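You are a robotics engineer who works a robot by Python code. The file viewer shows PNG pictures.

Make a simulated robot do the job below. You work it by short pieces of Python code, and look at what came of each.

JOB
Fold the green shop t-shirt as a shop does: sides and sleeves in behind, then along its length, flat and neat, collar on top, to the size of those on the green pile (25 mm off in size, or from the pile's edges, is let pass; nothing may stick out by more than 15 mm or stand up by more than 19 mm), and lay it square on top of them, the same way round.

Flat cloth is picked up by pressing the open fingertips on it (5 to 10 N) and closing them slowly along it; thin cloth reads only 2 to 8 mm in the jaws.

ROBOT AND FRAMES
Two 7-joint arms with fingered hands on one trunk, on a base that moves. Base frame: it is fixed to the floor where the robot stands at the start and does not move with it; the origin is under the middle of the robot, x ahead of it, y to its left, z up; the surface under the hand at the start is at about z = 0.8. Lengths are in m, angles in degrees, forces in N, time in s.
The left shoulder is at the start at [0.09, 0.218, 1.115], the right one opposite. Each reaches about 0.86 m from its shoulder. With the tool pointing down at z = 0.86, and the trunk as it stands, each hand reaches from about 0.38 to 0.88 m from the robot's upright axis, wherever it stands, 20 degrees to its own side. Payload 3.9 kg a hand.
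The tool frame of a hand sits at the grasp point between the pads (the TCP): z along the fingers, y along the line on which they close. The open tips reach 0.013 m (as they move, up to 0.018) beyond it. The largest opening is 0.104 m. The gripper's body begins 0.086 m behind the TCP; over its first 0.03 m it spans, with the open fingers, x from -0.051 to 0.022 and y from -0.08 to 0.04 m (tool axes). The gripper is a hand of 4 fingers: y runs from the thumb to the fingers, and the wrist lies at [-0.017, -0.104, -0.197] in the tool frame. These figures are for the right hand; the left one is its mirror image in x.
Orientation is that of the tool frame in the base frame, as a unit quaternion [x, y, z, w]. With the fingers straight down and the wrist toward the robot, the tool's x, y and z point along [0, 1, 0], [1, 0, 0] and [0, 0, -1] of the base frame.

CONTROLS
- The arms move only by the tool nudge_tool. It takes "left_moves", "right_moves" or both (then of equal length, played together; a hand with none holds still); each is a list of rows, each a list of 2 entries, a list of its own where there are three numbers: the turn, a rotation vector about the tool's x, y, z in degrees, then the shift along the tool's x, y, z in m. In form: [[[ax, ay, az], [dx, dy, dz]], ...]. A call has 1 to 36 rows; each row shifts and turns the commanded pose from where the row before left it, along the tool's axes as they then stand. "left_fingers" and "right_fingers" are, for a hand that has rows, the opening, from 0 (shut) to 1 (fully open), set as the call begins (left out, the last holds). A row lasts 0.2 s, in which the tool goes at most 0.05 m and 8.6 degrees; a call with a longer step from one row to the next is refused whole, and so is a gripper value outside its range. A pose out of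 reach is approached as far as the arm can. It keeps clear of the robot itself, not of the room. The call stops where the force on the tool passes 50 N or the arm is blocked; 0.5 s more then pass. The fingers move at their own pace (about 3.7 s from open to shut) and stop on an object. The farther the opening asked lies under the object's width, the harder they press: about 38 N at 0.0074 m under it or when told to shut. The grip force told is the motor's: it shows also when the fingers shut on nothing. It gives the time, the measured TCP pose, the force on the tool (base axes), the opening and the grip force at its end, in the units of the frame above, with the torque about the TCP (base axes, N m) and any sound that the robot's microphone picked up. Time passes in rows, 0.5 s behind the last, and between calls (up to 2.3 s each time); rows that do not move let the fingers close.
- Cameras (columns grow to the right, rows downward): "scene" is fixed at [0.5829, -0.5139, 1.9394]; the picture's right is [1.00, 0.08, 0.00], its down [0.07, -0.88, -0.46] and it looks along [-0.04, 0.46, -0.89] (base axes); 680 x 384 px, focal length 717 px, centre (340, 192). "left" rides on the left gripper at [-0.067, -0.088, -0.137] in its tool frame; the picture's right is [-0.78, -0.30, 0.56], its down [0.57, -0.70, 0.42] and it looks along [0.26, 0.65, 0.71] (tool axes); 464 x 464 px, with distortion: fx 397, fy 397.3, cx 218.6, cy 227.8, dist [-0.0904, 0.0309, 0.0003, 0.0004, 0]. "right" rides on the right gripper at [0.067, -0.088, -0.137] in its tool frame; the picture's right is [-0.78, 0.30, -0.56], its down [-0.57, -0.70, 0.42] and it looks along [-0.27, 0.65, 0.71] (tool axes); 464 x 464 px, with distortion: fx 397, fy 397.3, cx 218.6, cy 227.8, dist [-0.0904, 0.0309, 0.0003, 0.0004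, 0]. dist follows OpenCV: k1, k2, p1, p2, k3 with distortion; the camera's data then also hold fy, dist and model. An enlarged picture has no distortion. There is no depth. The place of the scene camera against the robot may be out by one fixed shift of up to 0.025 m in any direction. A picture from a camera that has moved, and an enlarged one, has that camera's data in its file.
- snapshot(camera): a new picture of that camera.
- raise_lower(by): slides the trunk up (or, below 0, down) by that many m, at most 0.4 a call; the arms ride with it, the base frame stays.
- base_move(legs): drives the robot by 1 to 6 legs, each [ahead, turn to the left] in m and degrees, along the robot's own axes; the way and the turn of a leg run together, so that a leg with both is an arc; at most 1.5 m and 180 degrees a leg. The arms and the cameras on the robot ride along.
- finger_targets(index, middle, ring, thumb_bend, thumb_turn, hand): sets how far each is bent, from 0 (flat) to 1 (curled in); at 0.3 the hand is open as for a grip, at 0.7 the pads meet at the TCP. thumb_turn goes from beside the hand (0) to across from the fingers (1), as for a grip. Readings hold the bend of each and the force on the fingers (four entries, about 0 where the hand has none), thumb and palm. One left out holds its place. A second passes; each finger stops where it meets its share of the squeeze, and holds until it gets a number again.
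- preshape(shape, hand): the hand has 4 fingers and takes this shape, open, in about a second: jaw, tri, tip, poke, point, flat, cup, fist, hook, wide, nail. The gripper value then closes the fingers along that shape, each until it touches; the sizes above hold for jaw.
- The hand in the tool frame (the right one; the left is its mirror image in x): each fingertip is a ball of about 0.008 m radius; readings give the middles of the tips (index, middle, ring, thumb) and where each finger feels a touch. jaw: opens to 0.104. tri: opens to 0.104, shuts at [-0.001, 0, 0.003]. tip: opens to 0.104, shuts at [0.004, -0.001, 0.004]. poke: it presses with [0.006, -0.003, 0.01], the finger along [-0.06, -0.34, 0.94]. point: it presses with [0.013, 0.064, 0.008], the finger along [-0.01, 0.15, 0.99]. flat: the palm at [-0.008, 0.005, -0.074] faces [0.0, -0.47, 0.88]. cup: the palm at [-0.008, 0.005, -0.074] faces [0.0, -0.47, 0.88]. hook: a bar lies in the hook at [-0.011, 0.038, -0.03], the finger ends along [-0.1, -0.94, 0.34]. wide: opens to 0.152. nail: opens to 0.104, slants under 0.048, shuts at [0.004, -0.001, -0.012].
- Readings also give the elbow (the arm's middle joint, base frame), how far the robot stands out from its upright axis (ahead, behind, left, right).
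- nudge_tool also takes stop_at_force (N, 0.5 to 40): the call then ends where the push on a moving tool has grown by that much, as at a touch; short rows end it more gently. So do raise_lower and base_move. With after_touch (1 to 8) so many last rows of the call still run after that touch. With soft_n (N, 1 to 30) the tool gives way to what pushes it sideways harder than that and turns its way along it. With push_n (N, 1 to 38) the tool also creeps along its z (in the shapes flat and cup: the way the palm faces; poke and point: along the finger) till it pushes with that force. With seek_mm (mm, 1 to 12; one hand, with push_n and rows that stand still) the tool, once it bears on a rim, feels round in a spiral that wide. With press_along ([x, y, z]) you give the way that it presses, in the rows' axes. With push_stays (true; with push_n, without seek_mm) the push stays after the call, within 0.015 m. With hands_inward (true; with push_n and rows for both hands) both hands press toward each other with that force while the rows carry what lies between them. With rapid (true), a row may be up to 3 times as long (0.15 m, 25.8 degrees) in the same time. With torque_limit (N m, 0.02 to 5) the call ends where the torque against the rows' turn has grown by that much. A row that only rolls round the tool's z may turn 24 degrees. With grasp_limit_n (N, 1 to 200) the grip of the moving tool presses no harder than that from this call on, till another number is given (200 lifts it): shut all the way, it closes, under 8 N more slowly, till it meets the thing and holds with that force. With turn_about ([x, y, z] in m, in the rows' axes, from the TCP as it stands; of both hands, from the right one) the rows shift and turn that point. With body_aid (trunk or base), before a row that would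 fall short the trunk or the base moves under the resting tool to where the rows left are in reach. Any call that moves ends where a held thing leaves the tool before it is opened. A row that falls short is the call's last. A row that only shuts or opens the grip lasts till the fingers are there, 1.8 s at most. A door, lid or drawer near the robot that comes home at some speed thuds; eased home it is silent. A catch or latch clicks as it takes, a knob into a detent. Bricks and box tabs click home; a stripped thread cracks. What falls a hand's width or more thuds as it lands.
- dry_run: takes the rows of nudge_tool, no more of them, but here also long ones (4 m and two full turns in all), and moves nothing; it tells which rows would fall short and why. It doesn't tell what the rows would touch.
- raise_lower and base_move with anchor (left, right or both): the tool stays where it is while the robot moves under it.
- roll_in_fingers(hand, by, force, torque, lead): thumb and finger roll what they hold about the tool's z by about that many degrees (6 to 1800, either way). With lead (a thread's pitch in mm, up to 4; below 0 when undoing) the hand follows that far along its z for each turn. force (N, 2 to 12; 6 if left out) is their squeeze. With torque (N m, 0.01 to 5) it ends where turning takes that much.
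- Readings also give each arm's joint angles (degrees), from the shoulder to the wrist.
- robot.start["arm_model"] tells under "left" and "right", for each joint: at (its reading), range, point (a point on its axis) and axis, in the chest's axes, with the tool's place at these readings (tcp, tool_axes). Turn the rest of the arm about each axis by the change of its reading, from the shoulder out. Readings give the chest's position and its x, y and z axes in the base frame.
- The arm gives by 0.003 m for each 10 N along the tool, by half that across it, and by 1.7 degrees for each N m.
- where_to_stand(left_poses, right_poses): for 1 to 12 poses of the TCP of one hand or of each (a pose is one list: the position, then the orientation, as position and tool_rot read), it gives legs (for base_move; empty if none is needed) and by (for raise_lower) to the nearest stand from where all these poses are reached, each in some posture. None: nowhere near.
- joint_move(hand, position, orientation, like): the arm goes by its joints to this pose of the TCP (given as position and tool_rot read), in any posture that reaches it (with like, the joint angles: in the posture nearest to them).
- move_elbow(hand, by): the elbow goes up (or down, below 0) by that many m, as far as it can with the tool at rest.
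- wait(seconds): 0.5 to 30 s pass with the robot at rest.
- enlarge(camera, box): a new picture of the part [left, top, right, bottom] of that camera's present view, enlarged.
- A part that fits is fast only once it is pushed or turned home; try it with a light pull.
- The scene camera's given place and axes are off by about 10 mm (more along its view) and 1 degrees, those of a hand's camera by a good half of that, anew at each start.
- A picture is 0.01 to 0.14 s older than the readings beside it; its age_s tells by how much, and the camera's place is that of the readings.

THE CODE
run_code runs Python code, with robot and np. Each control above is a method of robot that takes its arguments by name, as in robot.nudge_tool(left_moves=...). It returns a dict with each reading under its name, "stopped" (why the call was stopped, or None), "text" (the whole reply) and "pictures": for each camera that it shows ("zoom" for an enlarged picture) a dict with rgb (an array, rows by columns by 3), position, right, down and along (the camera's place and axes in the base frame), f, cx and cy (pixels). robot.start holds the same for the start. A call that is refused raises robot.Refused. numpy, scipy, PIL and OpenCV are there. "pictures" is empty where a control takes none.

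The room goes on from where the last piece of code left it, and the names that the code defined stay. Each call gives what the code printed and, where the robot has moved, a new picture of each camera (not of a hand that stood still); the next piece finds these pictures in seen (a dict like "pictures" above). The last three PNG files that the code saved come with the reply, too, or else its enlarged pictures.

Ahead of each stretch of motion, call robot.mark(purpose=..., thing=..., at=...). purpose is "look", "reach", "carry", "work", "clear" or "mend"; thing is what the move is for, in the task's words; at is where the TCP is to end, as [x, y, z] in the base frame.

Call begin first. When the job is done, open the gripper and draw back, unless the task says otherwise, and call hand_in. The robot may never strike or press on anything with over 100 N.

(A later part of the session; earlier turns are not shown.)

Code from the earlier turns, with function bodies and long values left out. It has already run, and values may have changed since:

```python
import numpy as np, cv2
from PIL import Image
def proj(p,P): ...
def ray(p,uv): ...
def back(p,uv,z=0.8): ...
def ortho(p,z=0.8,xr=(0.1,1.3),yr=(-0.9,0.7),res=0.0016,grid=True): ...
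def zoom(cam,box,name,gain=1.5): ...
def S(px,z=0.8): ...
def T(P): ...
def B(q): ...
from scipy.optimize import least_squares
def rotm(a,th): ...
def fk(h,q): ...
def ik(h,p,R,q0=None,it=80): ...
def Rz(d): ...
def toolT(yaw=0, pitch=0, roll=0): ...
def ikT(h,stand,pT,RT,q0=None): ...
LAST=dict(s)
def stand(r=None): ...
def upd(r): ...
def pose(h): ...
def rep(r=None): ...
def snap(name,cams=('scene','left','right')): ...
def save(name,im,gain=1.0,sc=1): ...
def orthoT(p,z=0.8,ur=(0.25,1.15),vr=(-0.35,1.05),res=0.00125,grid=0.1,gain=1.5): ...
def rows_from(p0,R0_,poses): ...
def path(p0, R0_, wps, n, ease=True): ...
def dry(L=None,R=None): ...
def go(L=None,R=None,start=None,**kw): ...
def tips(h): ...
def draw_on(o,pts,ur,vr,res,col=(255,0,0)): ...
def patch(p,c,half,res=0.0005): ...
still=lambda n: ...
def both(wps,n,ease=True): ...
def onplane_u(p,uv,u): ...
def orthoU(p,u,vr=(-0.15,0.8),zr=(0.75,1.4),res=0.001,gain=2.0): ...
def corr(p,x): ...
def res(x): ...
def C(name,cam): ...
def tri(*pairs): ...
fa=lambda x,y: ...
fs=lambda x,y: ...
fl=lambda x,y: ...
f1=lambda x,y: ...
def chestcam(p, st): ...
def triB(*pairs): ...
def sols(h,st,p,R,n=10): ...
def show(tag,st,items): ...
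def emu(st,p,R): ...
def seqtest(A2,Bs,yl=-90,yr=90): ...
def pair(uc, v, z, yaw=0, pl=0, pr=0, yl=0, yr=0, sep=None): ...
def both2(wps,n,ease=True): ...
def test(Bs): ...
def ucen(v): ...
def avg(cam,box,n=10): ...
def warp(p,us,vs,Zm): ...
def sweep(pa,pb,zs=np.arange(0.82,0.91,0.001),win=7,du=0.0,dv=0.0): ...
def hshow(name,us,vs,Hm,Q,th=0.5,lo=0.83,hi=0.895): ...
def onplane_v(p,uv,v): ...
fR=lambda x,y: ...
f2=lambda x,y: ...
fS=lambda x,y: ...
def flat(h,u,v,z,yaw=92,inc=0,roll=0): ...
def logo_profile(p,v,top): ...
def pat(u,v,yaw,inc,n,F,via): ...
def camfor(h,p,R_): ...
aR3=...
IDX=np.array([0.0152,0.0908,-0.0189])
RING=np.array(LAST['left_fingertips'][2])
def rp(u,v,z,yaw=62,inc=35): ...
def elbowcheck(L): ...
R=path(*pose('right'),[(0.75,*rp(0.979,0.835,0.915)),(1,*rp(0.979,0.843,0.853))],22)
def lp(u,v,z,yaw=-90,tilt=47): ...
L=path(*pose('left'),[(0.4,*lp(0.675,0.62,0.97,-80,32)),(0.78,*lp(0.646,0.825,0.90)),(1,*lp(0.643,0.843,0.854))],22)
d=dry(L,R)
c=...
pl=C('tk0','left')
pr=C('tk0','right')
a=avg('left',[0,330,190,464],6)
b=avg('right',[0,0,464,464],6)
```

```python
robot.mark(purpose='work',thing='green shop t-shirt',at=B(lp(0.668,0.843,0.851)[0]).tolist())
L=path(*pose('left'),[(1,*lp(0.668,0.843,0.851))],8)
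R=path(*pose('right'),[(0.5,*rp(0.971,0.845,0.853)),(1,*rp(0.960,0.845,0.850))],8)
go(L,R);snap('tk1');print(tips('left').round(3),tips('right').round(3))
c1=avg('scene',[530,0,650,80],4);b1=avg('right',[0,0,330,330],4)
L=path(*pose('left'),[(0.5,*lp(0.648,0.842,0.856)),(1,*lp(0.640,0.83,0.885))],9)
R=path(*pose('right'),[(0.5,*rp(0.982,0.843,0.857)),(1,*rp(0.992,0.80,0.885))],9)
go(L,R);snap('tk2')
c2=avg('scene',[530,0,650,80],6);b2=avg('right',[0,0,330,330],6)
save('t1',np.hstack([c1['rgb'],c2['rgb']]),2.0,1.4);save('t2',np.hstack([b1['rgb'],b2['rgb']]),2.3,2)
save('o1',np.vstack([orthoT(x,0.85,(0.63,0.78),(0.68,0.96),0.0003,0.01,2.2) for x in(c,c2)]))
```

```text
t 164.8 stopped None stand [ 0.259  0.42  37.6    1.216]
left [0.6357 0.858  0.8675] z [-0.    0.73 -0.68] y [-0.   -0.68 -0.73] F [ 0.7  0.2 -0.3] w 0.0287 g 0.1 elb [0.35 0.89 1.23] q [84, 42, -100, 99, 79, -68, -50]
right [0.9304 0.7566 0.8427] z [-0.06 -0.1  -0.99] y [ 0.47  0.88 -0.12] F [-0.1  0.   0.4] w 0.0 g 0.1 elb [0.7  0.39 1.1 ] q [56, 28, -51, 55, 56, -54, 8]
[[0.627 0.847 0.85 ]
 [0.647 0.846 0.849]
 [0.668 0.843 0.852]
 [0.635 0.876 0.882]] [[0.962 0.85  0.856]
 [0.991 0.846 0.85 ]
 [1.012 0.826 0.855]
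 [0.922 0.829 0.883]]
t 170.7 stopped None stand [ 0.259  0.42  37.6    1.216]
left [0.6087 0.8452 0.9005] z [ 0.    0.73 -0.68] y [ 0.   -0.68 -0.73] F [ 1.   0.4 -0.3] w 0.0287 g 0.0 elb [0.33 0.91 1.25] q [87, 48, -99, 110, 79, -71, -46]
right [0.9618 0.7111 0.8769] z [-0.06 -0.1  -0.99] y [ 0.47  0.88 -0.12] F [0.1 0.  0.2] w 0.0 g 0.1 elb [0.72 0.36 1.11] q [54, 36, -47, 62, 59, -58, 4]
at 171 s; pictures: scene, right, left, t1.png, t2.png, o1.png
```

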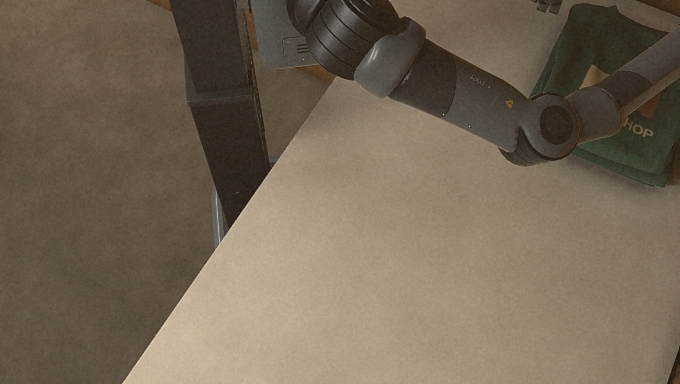

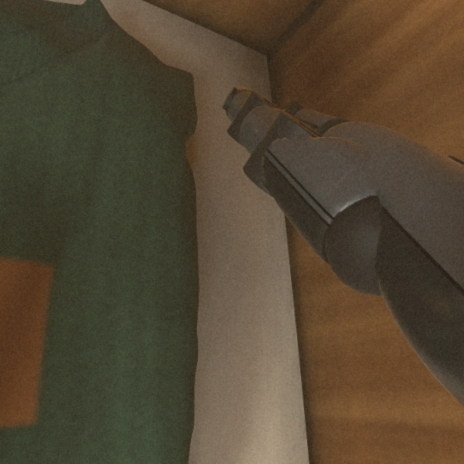

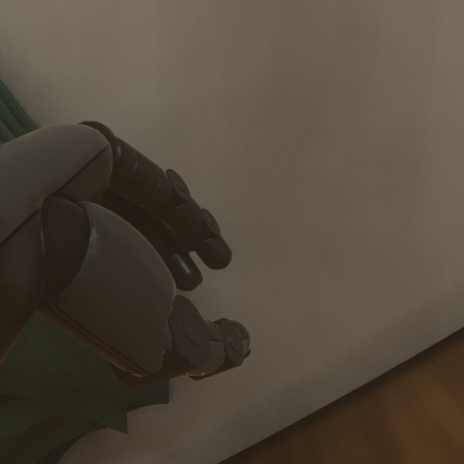

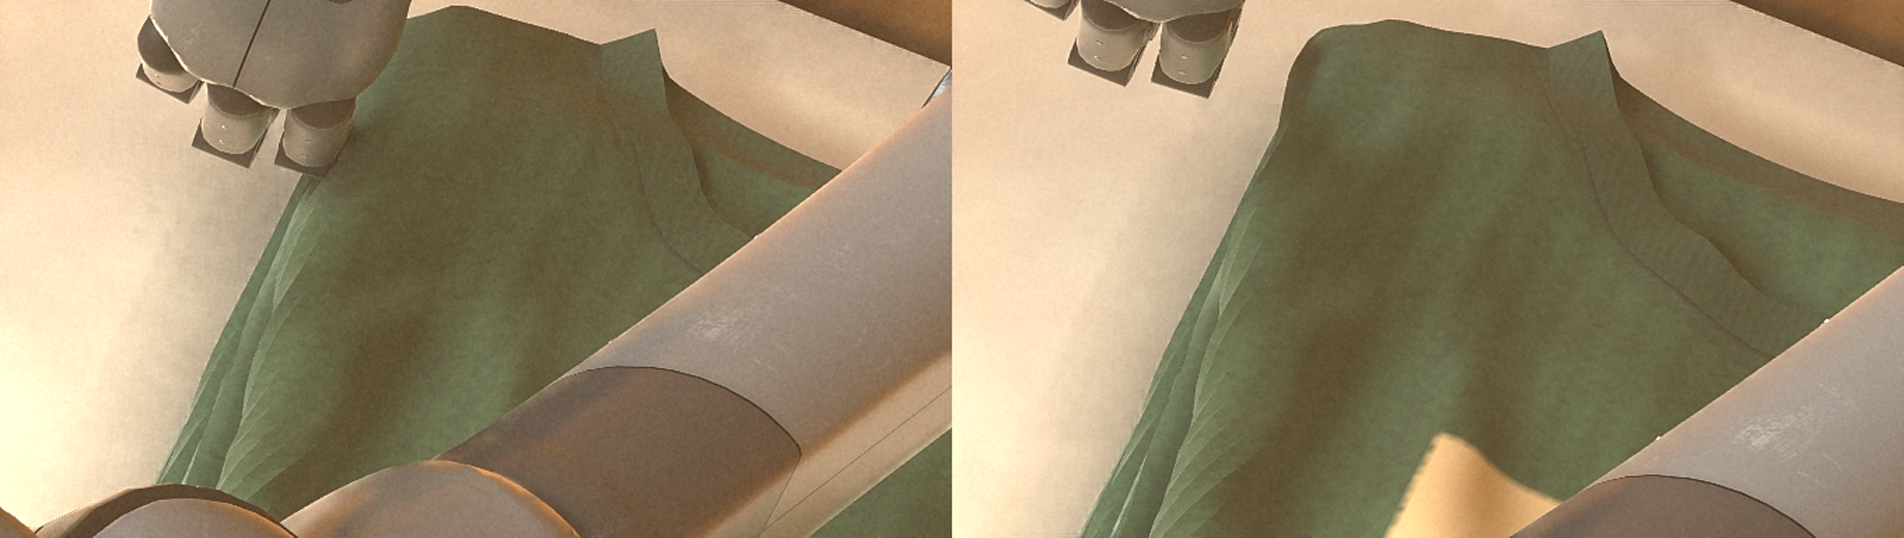

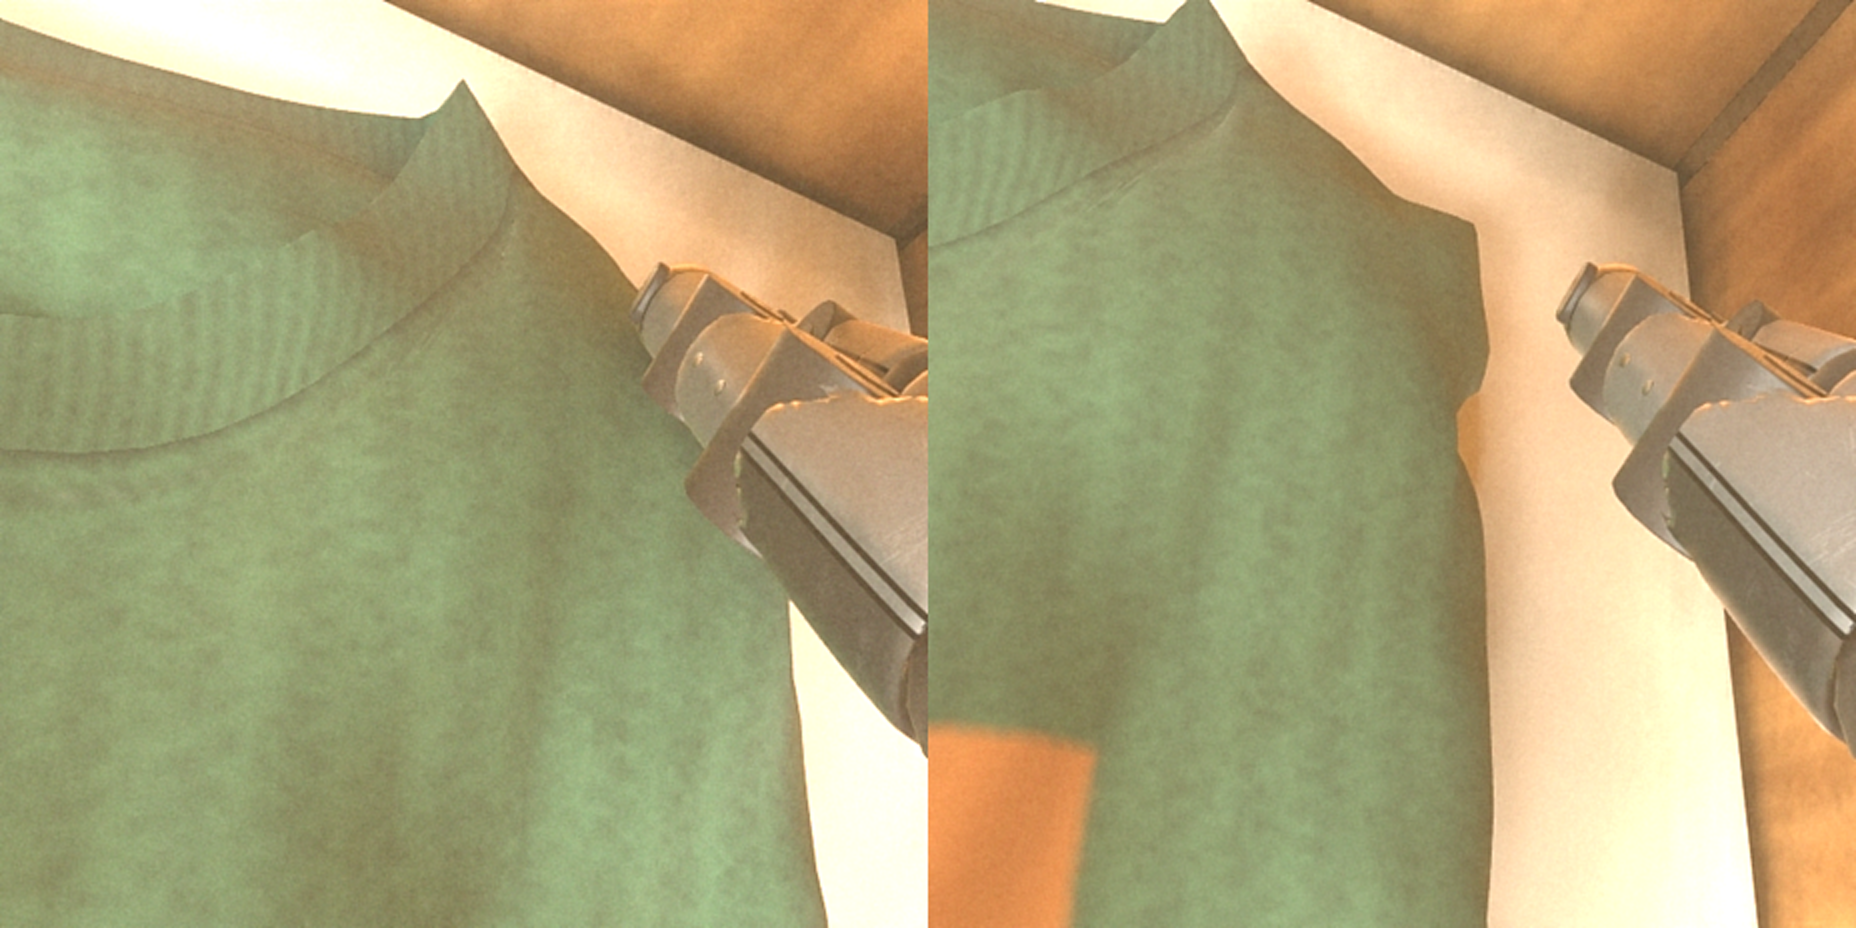

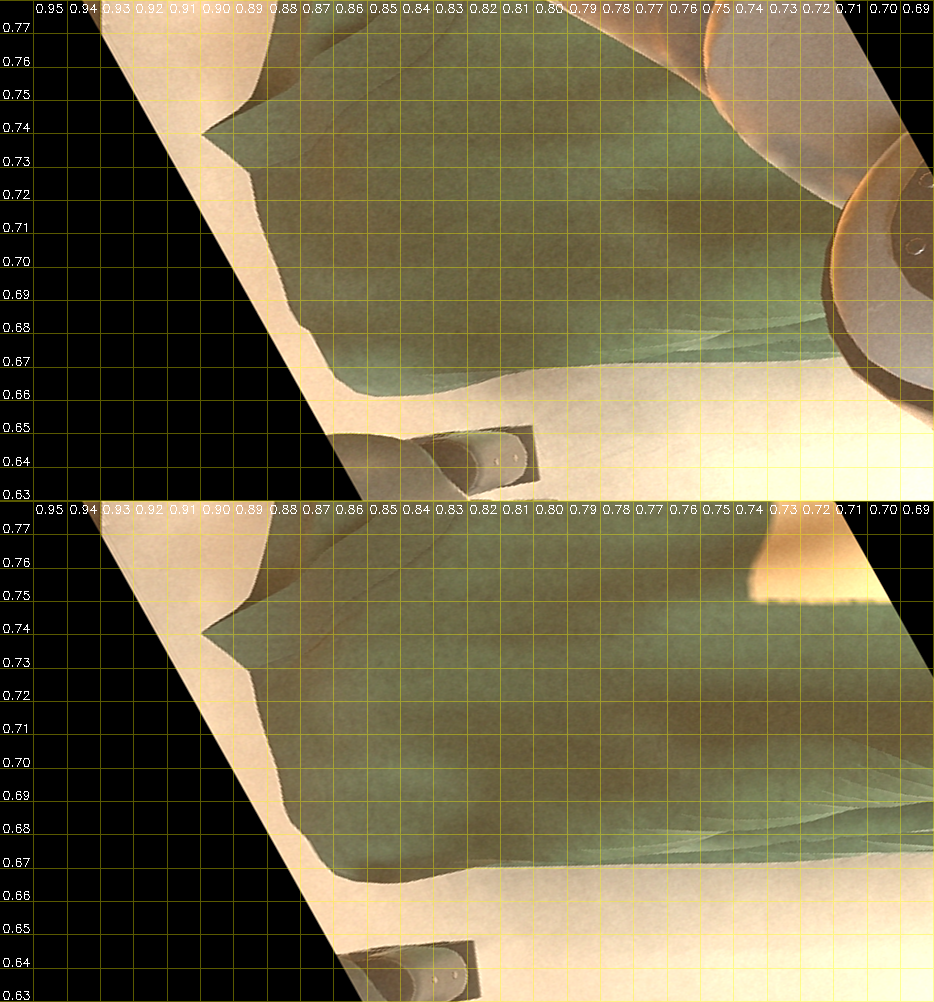

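```python
b2f=avg('right',[0,0,464,464],6);print(T(b2f['position']))
save('o2',np.vstack([orthoT(x,z,(0.87,1.0),(0.62,0.94),0.0003,0.01,2.4) for x,z in((b,0.85),(b2f,0.85))]))
```

```text
[0.86990829 0.67034916 1.02640699]
at 171 s; pictures: o2.png
```

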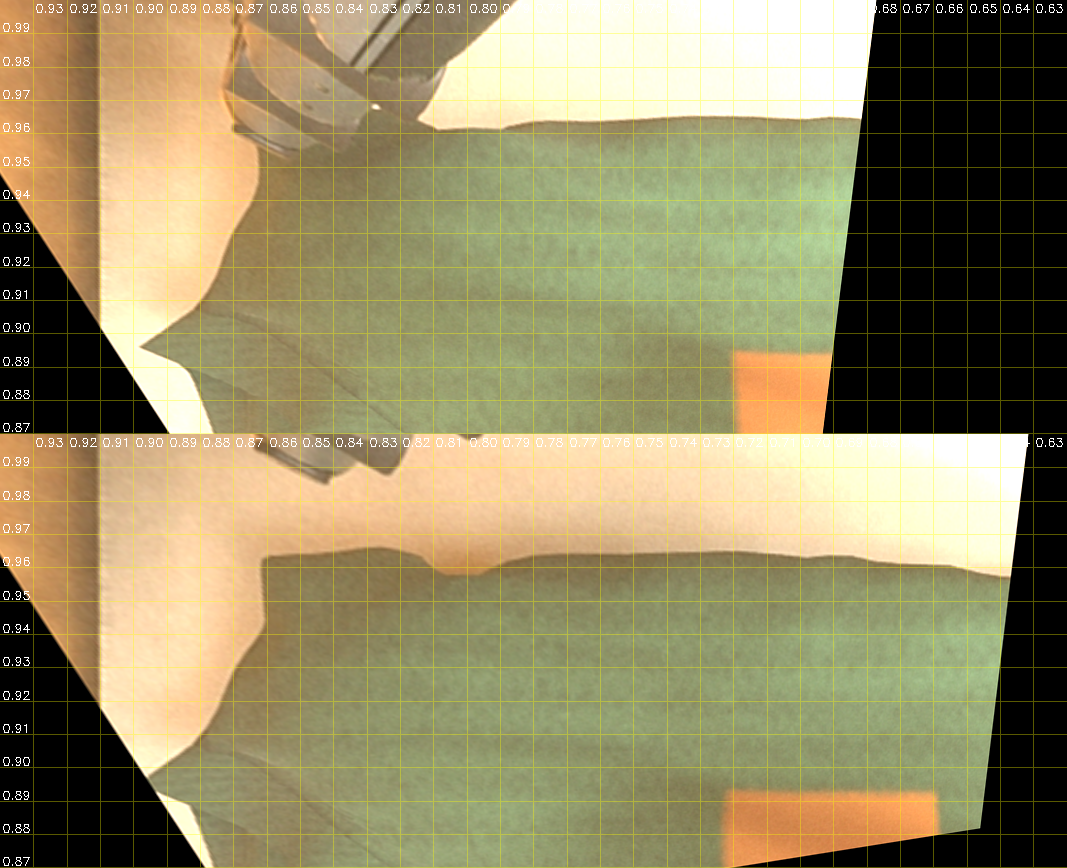

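```python
robot.mark(purpose='work',thing='green shop t-shirt',at=B(lp(0.678,0.84,0.851)[0]).tolist())
L=path(*pose('left'),[(0.4,*lp(0.648,0.84,0.854)),(1,*lp(0.678,0.84,0.851))],14)
R=path(*pose('right'),[(0.4,*rp(0.981,0.838,0.852)),(1,*rp(0.951,0.838,0.848))],14)
go(L,R);snap('tk3');print(tips('left').round(3),tips('right').round(3))
L=path(*pose('left'),[(0.5,*lp(0.650,0.838,0.856)),(1,*lp(0.642,0.80,0.885))],10)
R=path(*pose('right'),[(0.55,*rp(0.980,0.835,0.855)),(1,*rp(0.985,0.765,0.856))],10)
go(L,R);snap('tk4')
c4=avg('scene',[530,0,650,80],6);b4=avg('right',[0,0,464,464],6)
save('t1',c4['rgb'],2.0,1.8)
save('o1',np.vstack([orthoT(c4,0.85,(0.63,0.78),(0.62,0.94),0.0003,0.01,2.2),orthoT(b4,0.85,(0.87,1.0),(0.62,0.94),0.0003,0.01,2.4)]))
save('t2',b4['rgb'],2.3,2)
```

```text
t 174.0 stopped None stand [ 0.259  0.42  37.6    1.216]
left [0.646  0.8544 0.8667] z [ 0.    0.73 -0.68] y [-0.   -0.68 -0.73] F [ 0.5  0.3 -0.1] w 0.0287 g 0.1 elb [0.36 0.89 1.23] q [84, 40, -100, 97, 80, -69, -50]
right [0.9206 0.7496 0.8402] z [-0.06 -0.1  -0.99] y [ 0.47  0.88 -0.12] F [ 0.  -0.3  0.1] w 0.0 g 0.0 elb [0.71 0.38 1.09] q [54, 30, -52, 61, 55, -55, 11]
[[0.637 0.844 0.849]
 [0.657 0.843 0.848]
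 [0.678 0.839 0.851]
 [0.646 0.872 0.881]] [[0.952 0.843 0.853]
 [0.981 0.839 0.847]
 [1.002 0.819 0.852]
 [0.913 0.822 0.881]]
t 176.5 stopped None stand [ 0.259  0.42  37.6    1.218]
left [0.6104 0.8143 0.9012] z [ 0.    0.73 -0.68] y [-0.   -0.68 -0.73] F [ 1.2  0.4 -0.2] w 0.0287 g 0.0 elb [0.34 0.9  1.25] q [88, 45, -99, 111, 79, -72, -42]
right [0.9551 0.6753 0.8481] z [-0.05 -0.11 -0.99] y [ 0.46  0.88 -0.12] F [-0.3  0.1  0. ] w 0.0 g 0.0 elb [0.72 0.32 1.09] q [48, 40, -47, 69, 59, -56, 5]
at 176 s; pictures: scene, right, left, t1.png, o1.png, t2.png
```

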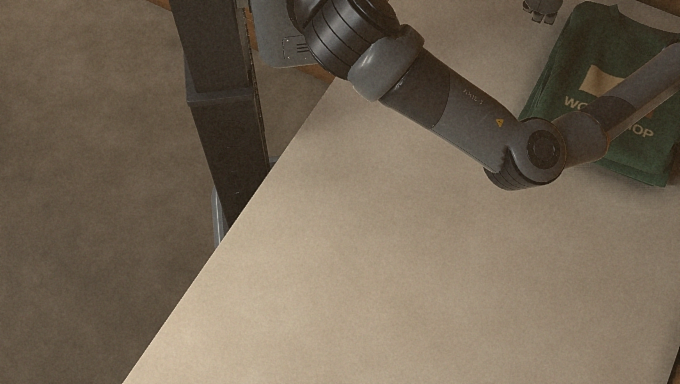

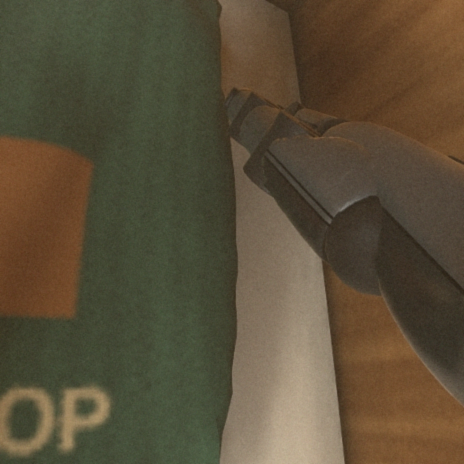

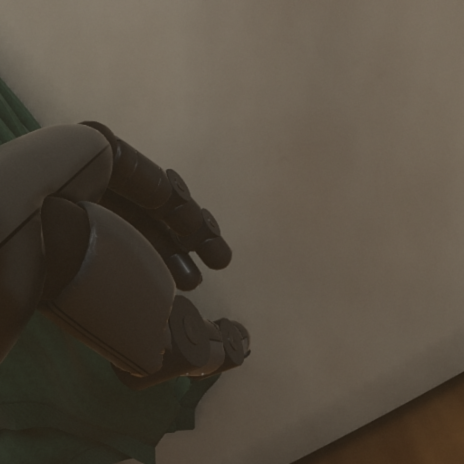

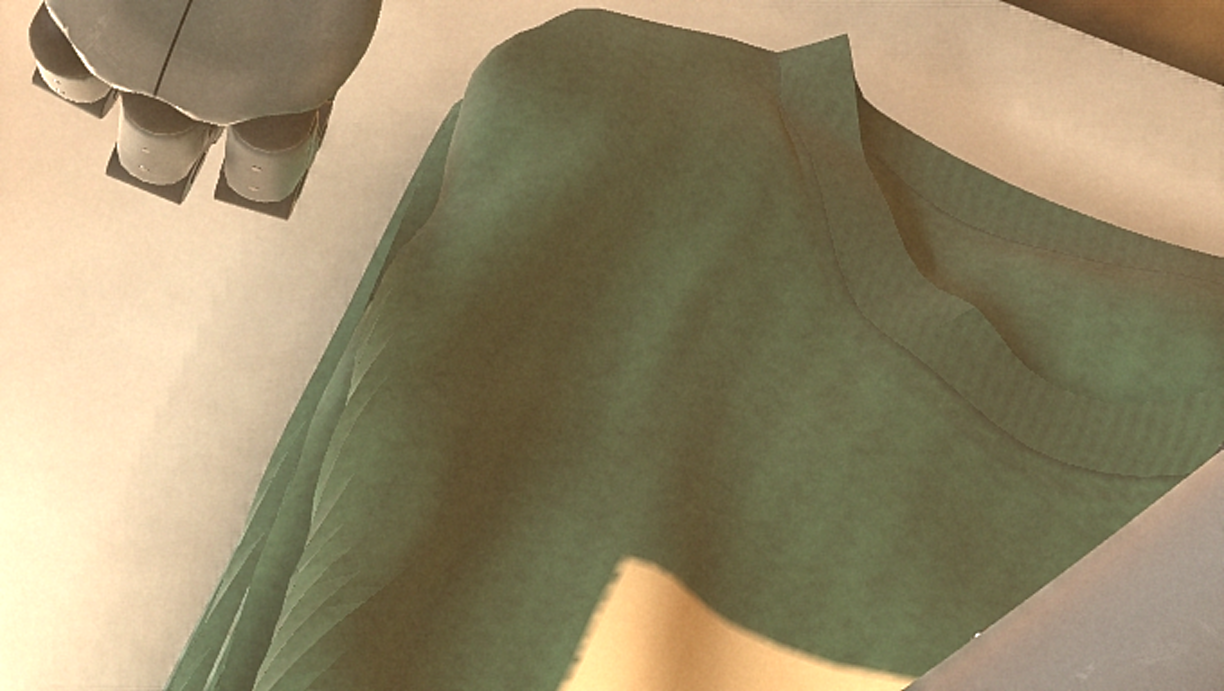

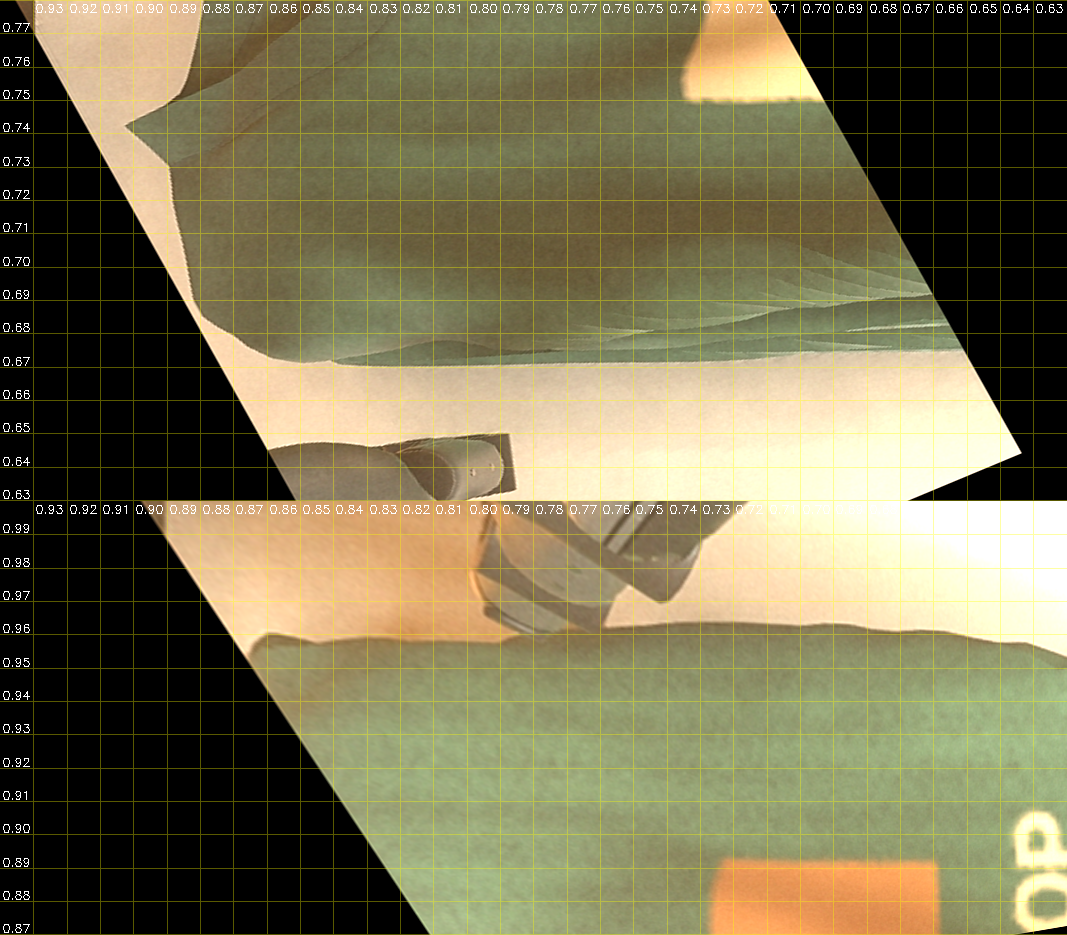

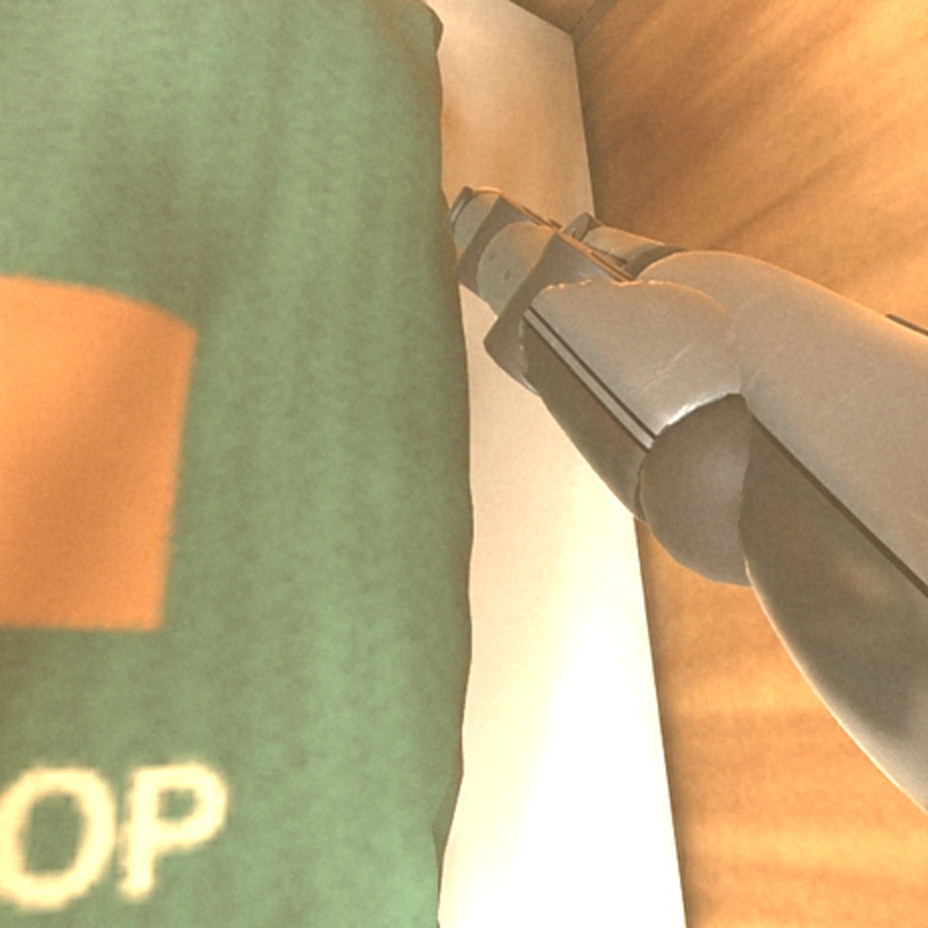

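```python
robot.mark(purpose='clear',thing='green shop t-shirt',at=B([0.86,0.25,1.0]).tolist())
L=path(*pose('left'),[(0.3,*lp(0.65,0.73,0.95,-87,42)),(1,(0.58,0.47,1.0),toolT(-68,-12))],22)
R=path(*pose('right'),[(0.25,*rp(0.985,0.73,0.93,66,32)),(1,(0.86,0.25,1.0),toolT(85,20))],22)
d=dry(L,R);elbowcheck(L)
if 'every row' in d['text']:
    go(L,R);snap('m3')
    aS5=avg('scene',[505,0,680,190],14);aR5=avg('right',[10,10,240,240],14)
    save('t1',aS5['rgb'][:,300:],1.9,2.5);save('t2',aR5['rgb'],2.1,2.2)
```

```text
every row is in reach
left fingertips at the last pose, as now bent (base frame): [[0.713, 0.169, 0.992], [0.733, 0.167, 0.992], [0.753, 0.165, 0.996], [0.724, 0.211, 1.002]]
right fingertips at the last pose, as now bent (base frame): [[0.911, -0.049, 1.054], [0.941, -0.052, 1.053], [0.96, -0.075, 1.055], [0.867, -0.075, 1.062]]
0.0 [89, 45, -96, 112, 83, -73, -41] [0.35 0.9  1.26] [0.63 0.73 1.14] max elbow v 0.903
0.0 [92, 44, -92, 113, 88, -76, -38] [0.35 0.89 1.28] [0.64 0.71 1.17] max elbow v 0.898
0.0 [93, 43, -88, 115, 92, -75, -33] [0.36 0.88 1.28] [0.64 0.68 1.19] max elbow v 0.892
0.0 [92, 41, -84, 118, 95, -72, -24] [0.37 0.88 1.28] [0.63 0.65 1.21] max elbow v 0.886
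0.0 [92, 38, -81, 121, 95, -67, -13] [0.38 0.87 1.27] [0.61 0.61 1.22] max elbow v 0.877
0.0 [92, 34, -80, 124, 92, -62, -1] [0.39 0.86 1.27] [0.59 0.57 1.22] max elbow v 0.864
0.0 [92, 30, -80, 126, 87, -58, 9] [0.41 0.85 1.26] [0.58 0.54 1.22] max elbow v 0.85
0.0 [92, 29, -80, 126, 85, -57, 11] [0.41 0.84 1.26] [0.57 0.53 1.21] max elbow v 0.846
t 181.3 stopped None stand [ 0.259  0.42  37.6    1.214]
left [0.5795 0.47   1.    ] z [-0.08  0.19 -0.98] y [ 0.37 -0.91 -0.21] F [ 0.3  0.  -0.6] w 0.0287 g 0.1 elb [0.41 0.84 1.26] q [92, 29, -80, 126, 86, -57, 12]
right [0.8584 0.2506 0.9993] z [ 0.03  0.35 -0.94] y [0.09 0.93 0.35] F [ 0.1  0.  -0.1] w 0.0 g 0.1 elb [0.51 0.01 1.13] q [-38, 62, 47, 106, 124, -75, -63]
at 181 s; pictures: scene, right, left, t1.png, t2.png
```

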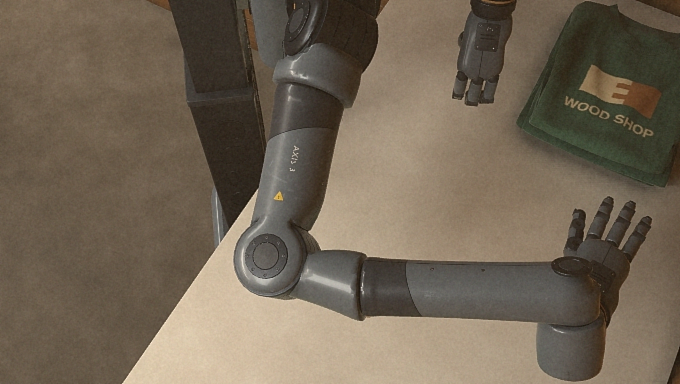

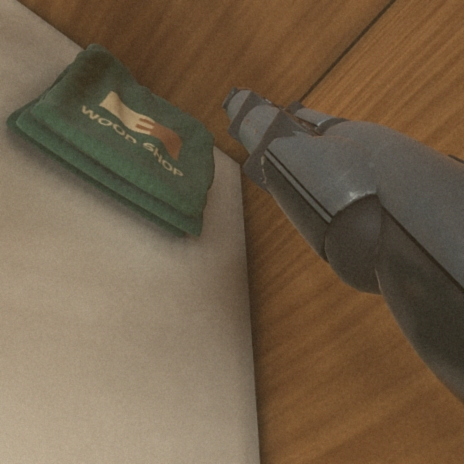

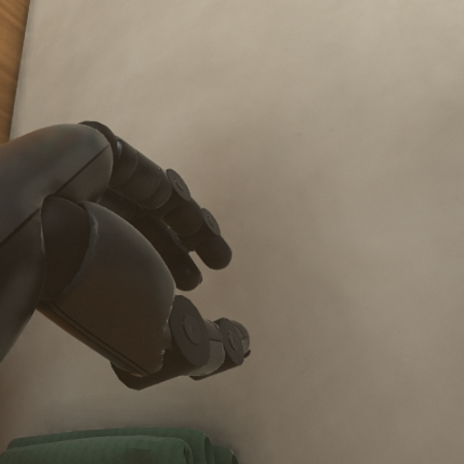

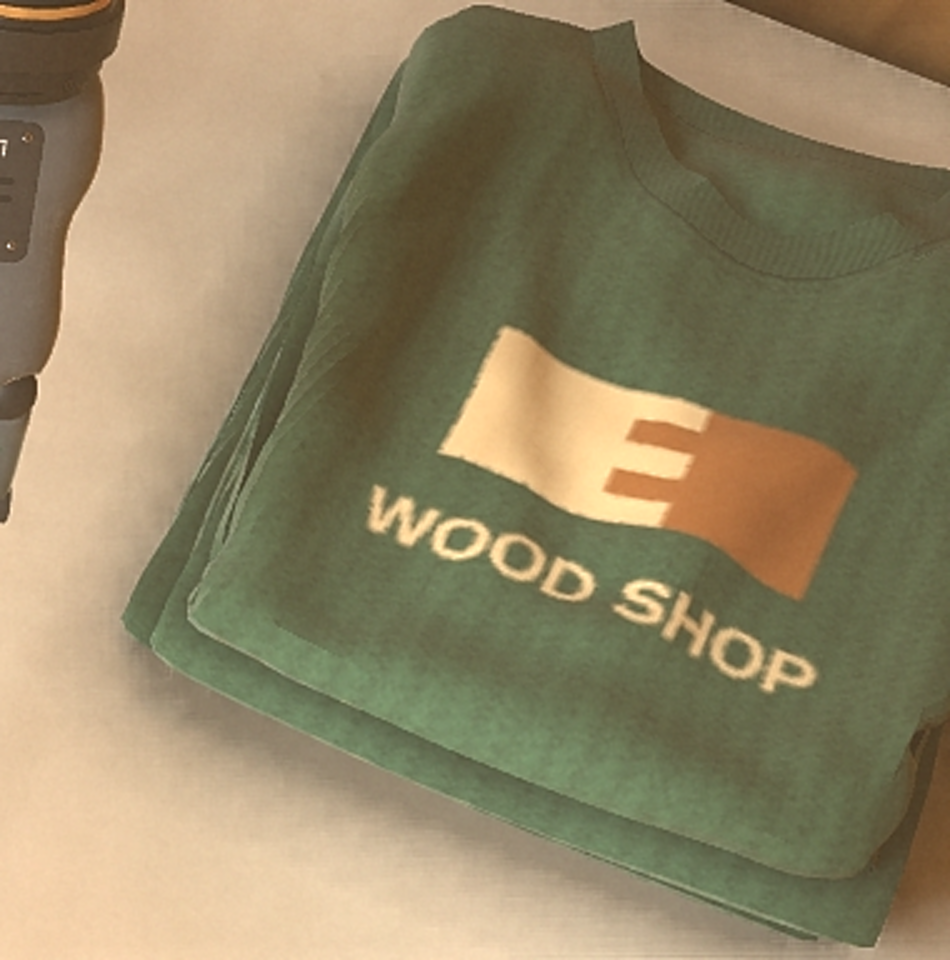

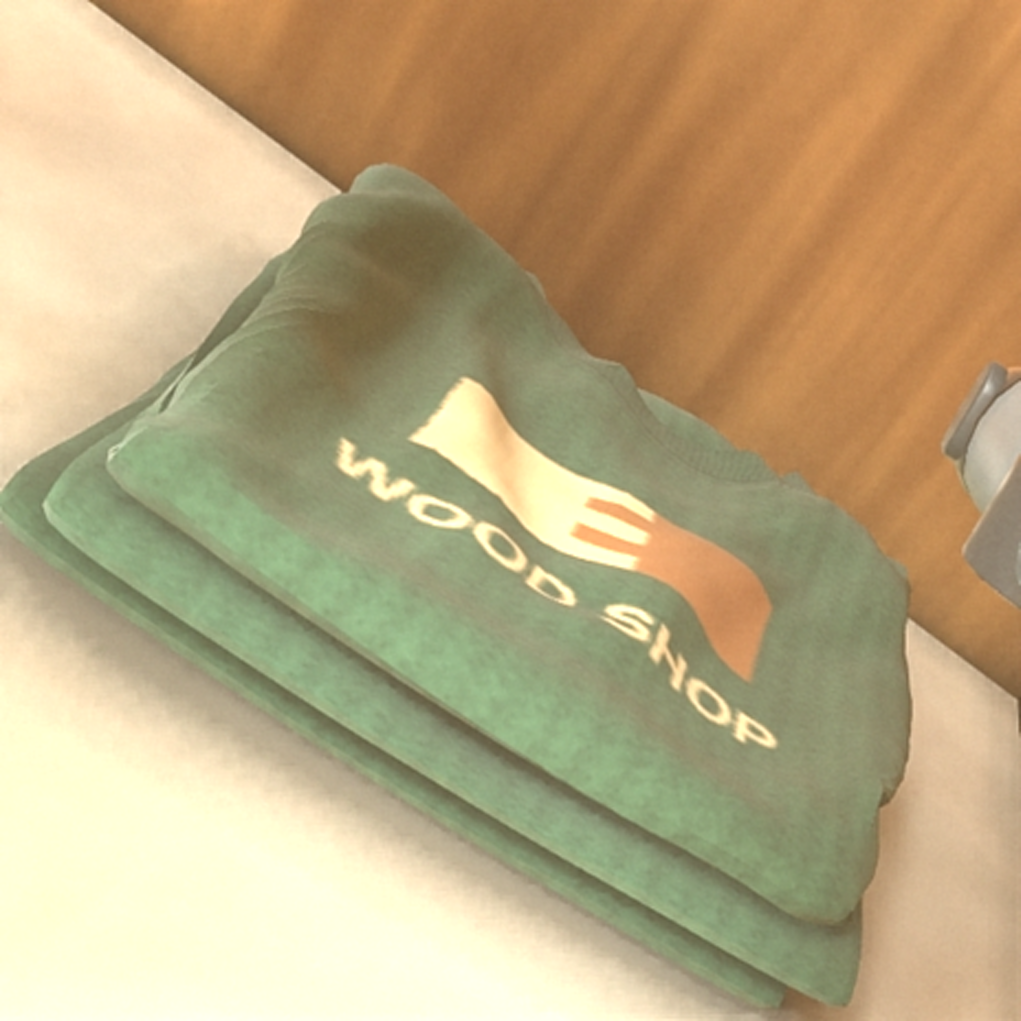

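```python
fR=lambda x,y:(aR5,((x+.5)/2.2-.5,(y+.5)/2.2-.5));fS=lambda x,y:(aS5,((x+.5)/2.5-.5+300,(y+.5)/2.5-.5))
for n,a_,b_ in[('logo1',fS(503,324),fR(463,376)),('logo2',fS(858,469),fR(773,609)),('logo3',fS(803,601),fR(752,682)),('logo4',fS(439,453),fR(409,441)),('step',fS(712,412),fR(655,512)),('stepb',fS(661,528),fR(635,571)),
  ('pileFR',fS(872,947),fR(847,1005)),('pileNR',fS(152,645),fR(44,510)),('ourNR',fS(188,605),fR(107,458)),('ourFR',fS(855,876),fR(840,922)),('shoulderN',fS(480,4),fR(388,164)),('collarN',fS(633,21),fR(533,275)),('collar kink',fS(700,172),fR(617,364))]:
    print(n,tri(a_,b_))
best=None
for du in(-0.007,-0.0055,-0.004,-0.0025,-0.001):
    us,vs,Hm,Q=sweep(aS5,aR5,np.arange(0.84,0.89,0.002),du=du);print(du,Q[Q>-1].mean())
    if best is None or Q[Q>-1].mean()>best[0]:best=(Q[Q>-1].mean(),du)
us,vs,Hm,Q=sweep(aS5,aR5,np.arange(0.838,0.895,0.001),du=best[1],win=7);hshow('h1',us,vs,Hm,Q,0.45)
```

```text
logo1 (array([0.746 , 0.7218, 0.8644]), np.float64(0.0036))
logo2 (array([0.8816, 0.7267, 0.8608]), np.float64(0.0034))
logo3 (array([0.8821, 0.6635, 0.8585]), np.float64(0.0037))
logo4 (array([0.7465, 0.6588, 0.8596]), np.float64(0.0031))
step (array([0.8258, 0.7195, 0.8669]), np.float64(0.0041))
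stepb (array([0.8272, 0.6603, 0.8682]), np.float64(0.0032))
pileFR (array([0.9523, 0.5598, 0.8307]), np.float64(0.0032))
pileNR (array([0.6867, 0.5519, 0.829 ]), np.float64(0.0021))
ourNR (array([0.6923, 0.5609, 0.8477]), np.float64(0.0022))
ourFR (array([0.9352, 0.5712, 0.8485]), np.float64(0.0032))
shoulderN (array([0.6777, 0.8597, 0.8672]), np.float64(0.0106))
collarN (array([0.7377, 0.8961, 0.8549]), np.float64(0.0051))
collar kink (array([0.7859, 0.822 , 0.8697]), np.float64(0.0038))
-0.007 0.52662545
-0.0055 0.5168853
-0.004 0.4738935
-0.0025 0.4296276
-0.001 0.3966614
at 181 s; pictures: h1.png
```

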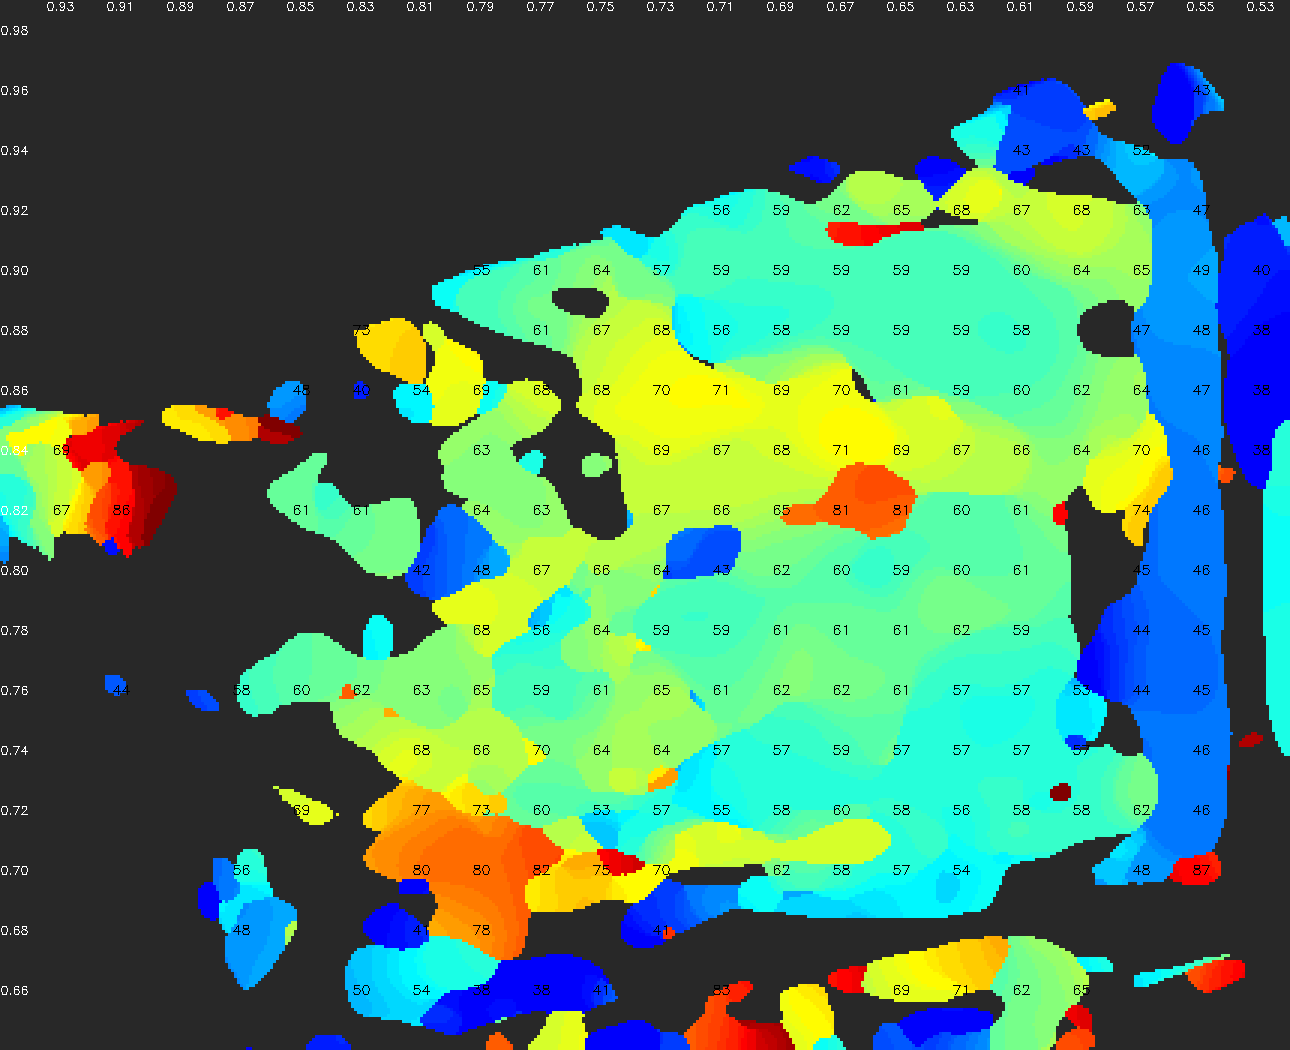

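```python
print(T(aR5['position']))
sil=[(305,222),(325,200),(345,193),(400,197),(388,164),(440,195),(490,240),(535,280),(617,364),(700,425),(760,462),(800,478),(845,512),(880,548),(905,572)]
uv=[((x+.5)/2.2-.5,(y+.5)/2.2-.5) for x,y in sil]
for v in(0.78,0.81,0.84,0.865):print(v,[(round(q[0]+0.007,3),int(round((q[2]-0.8)*1000))) for q in onplane_v(aR5,uv,v).tolist()])
ok_=(Q>0.55)&(us[:,None]>0.70)&(us[:,None]<0.93)&(vs[None]>0.58)&(vs[None]<0.87);print(np.percentile(Hm[ok_],[10,50,90]))
```

```text
[0.78370952 0.11815891 1.09538894]
0.78 [(0.672, 53), (0.674, 64), (0.679, 71), (0.695, 83), (0.687, 90), (0.706, 93), (0.728, 91), (0.749, 89), (0.789, 83), (0.827, 84), (0.854, 87), (0.87, 92), (0.892, 92), (0.912, 89), (0.926, 88)]
0.81 [(0.667, 42), (0.669, 54), (0.674, 61), (0.691, 73), (0.682, 80), (0.703, 83), (0.726, 81), (0.747, 80), (0.789, 73), (0.829, 74), (0.857, 77), (0.873, 83), (0.896, 83), (0.917, 80), (0.932, 78)]
0.84 [(0.661, 31), (0.664, 44), (0.669, 51), (0.687, 63), (0.677, 71), (0.699, 74), (0.723, 72), (0.745, 71), (0.789, 64), (0.83, 65), (0.859, 68), (0.877, 73), (0.901, 74), (0.923, 71), (0.938, 69)]
0.865 [(0.657, 22), (0.659, 35), (0.665, 42), (0.683, 55), (0.673, 63), (0.696, 66), (0.72, 64), (0.743, 63), (0.789, 56), (0.832, 57), (0.862, 60), (0.88, 66), (0.905, 66), (0.927, 63), (0.943, 61)]
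[0.857 0.861 0.87 ]
at 181 s; pictures: none, as the robot has not moved
```

```python
def shifted(p,d):
    q=dict(p);q['position']=p['position']+B(d);return q
aR5c=shifted(aR5,[0.007,0,0])
l2=tri(fS(858,469),(aR5c,fR(773,609)[1]))[0];l3=tri(fS(803,601),(aR5c,fR(752,682)[1]))[0];print(l2,l3)
ob=np.array([[196/2,331/2],[162/2,628/2]])
so=least_squares(lambda d:np.r_[(proj(shifted(b4,d),B(np.array([l2,l3])))-ob).ravel()/1.5,d/0.008],np.zeros(3),x_scale=0.01);print(so.x,so.fun.round(2))
b4c=shifted(b4,so.x)
us,vs,Hm2,Q2=sweep(b4c,aR5c,np.arange(0.838,0.895,0.001),win=6);hshow('h1',us,vs,Hm2,Q2,0.45)
us,vs,Hm3,Q3=sweep(b4c,aS5,np.arange(0.838,0.895,0.001),win=6);hshow('h2',us,vs,Hm3,Q3,0.45)
save('h3',np.vstack([np.array(Image.open('h1.png'))[:520],np.array(Image.open('h2.png'))[:520]]))
import os;os.remove('h1.png');os.remove('h2.png')
print('far kink',tri(fS(893,213),(aR5c,fR(762,462)[1])),tri(fS(893,213),(aR5c,fR(797,473)[1])))
```

```text
[0.8849 0.7255 0.8616] [0.8853 0.6619 0.8596]
[-0.00776119  0.0027693   0.01085776] [-0.29 -0.35  0.24  0.24 -0.97  0.35  1.36]
far kink (array([0.8597, 0.8398, 0.8686]), np.float64(0.0003)) (array([0.8658, 0.8295, 0.8779]), np.float64(0.0074))
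at 181 s; pictures: h3.png
```

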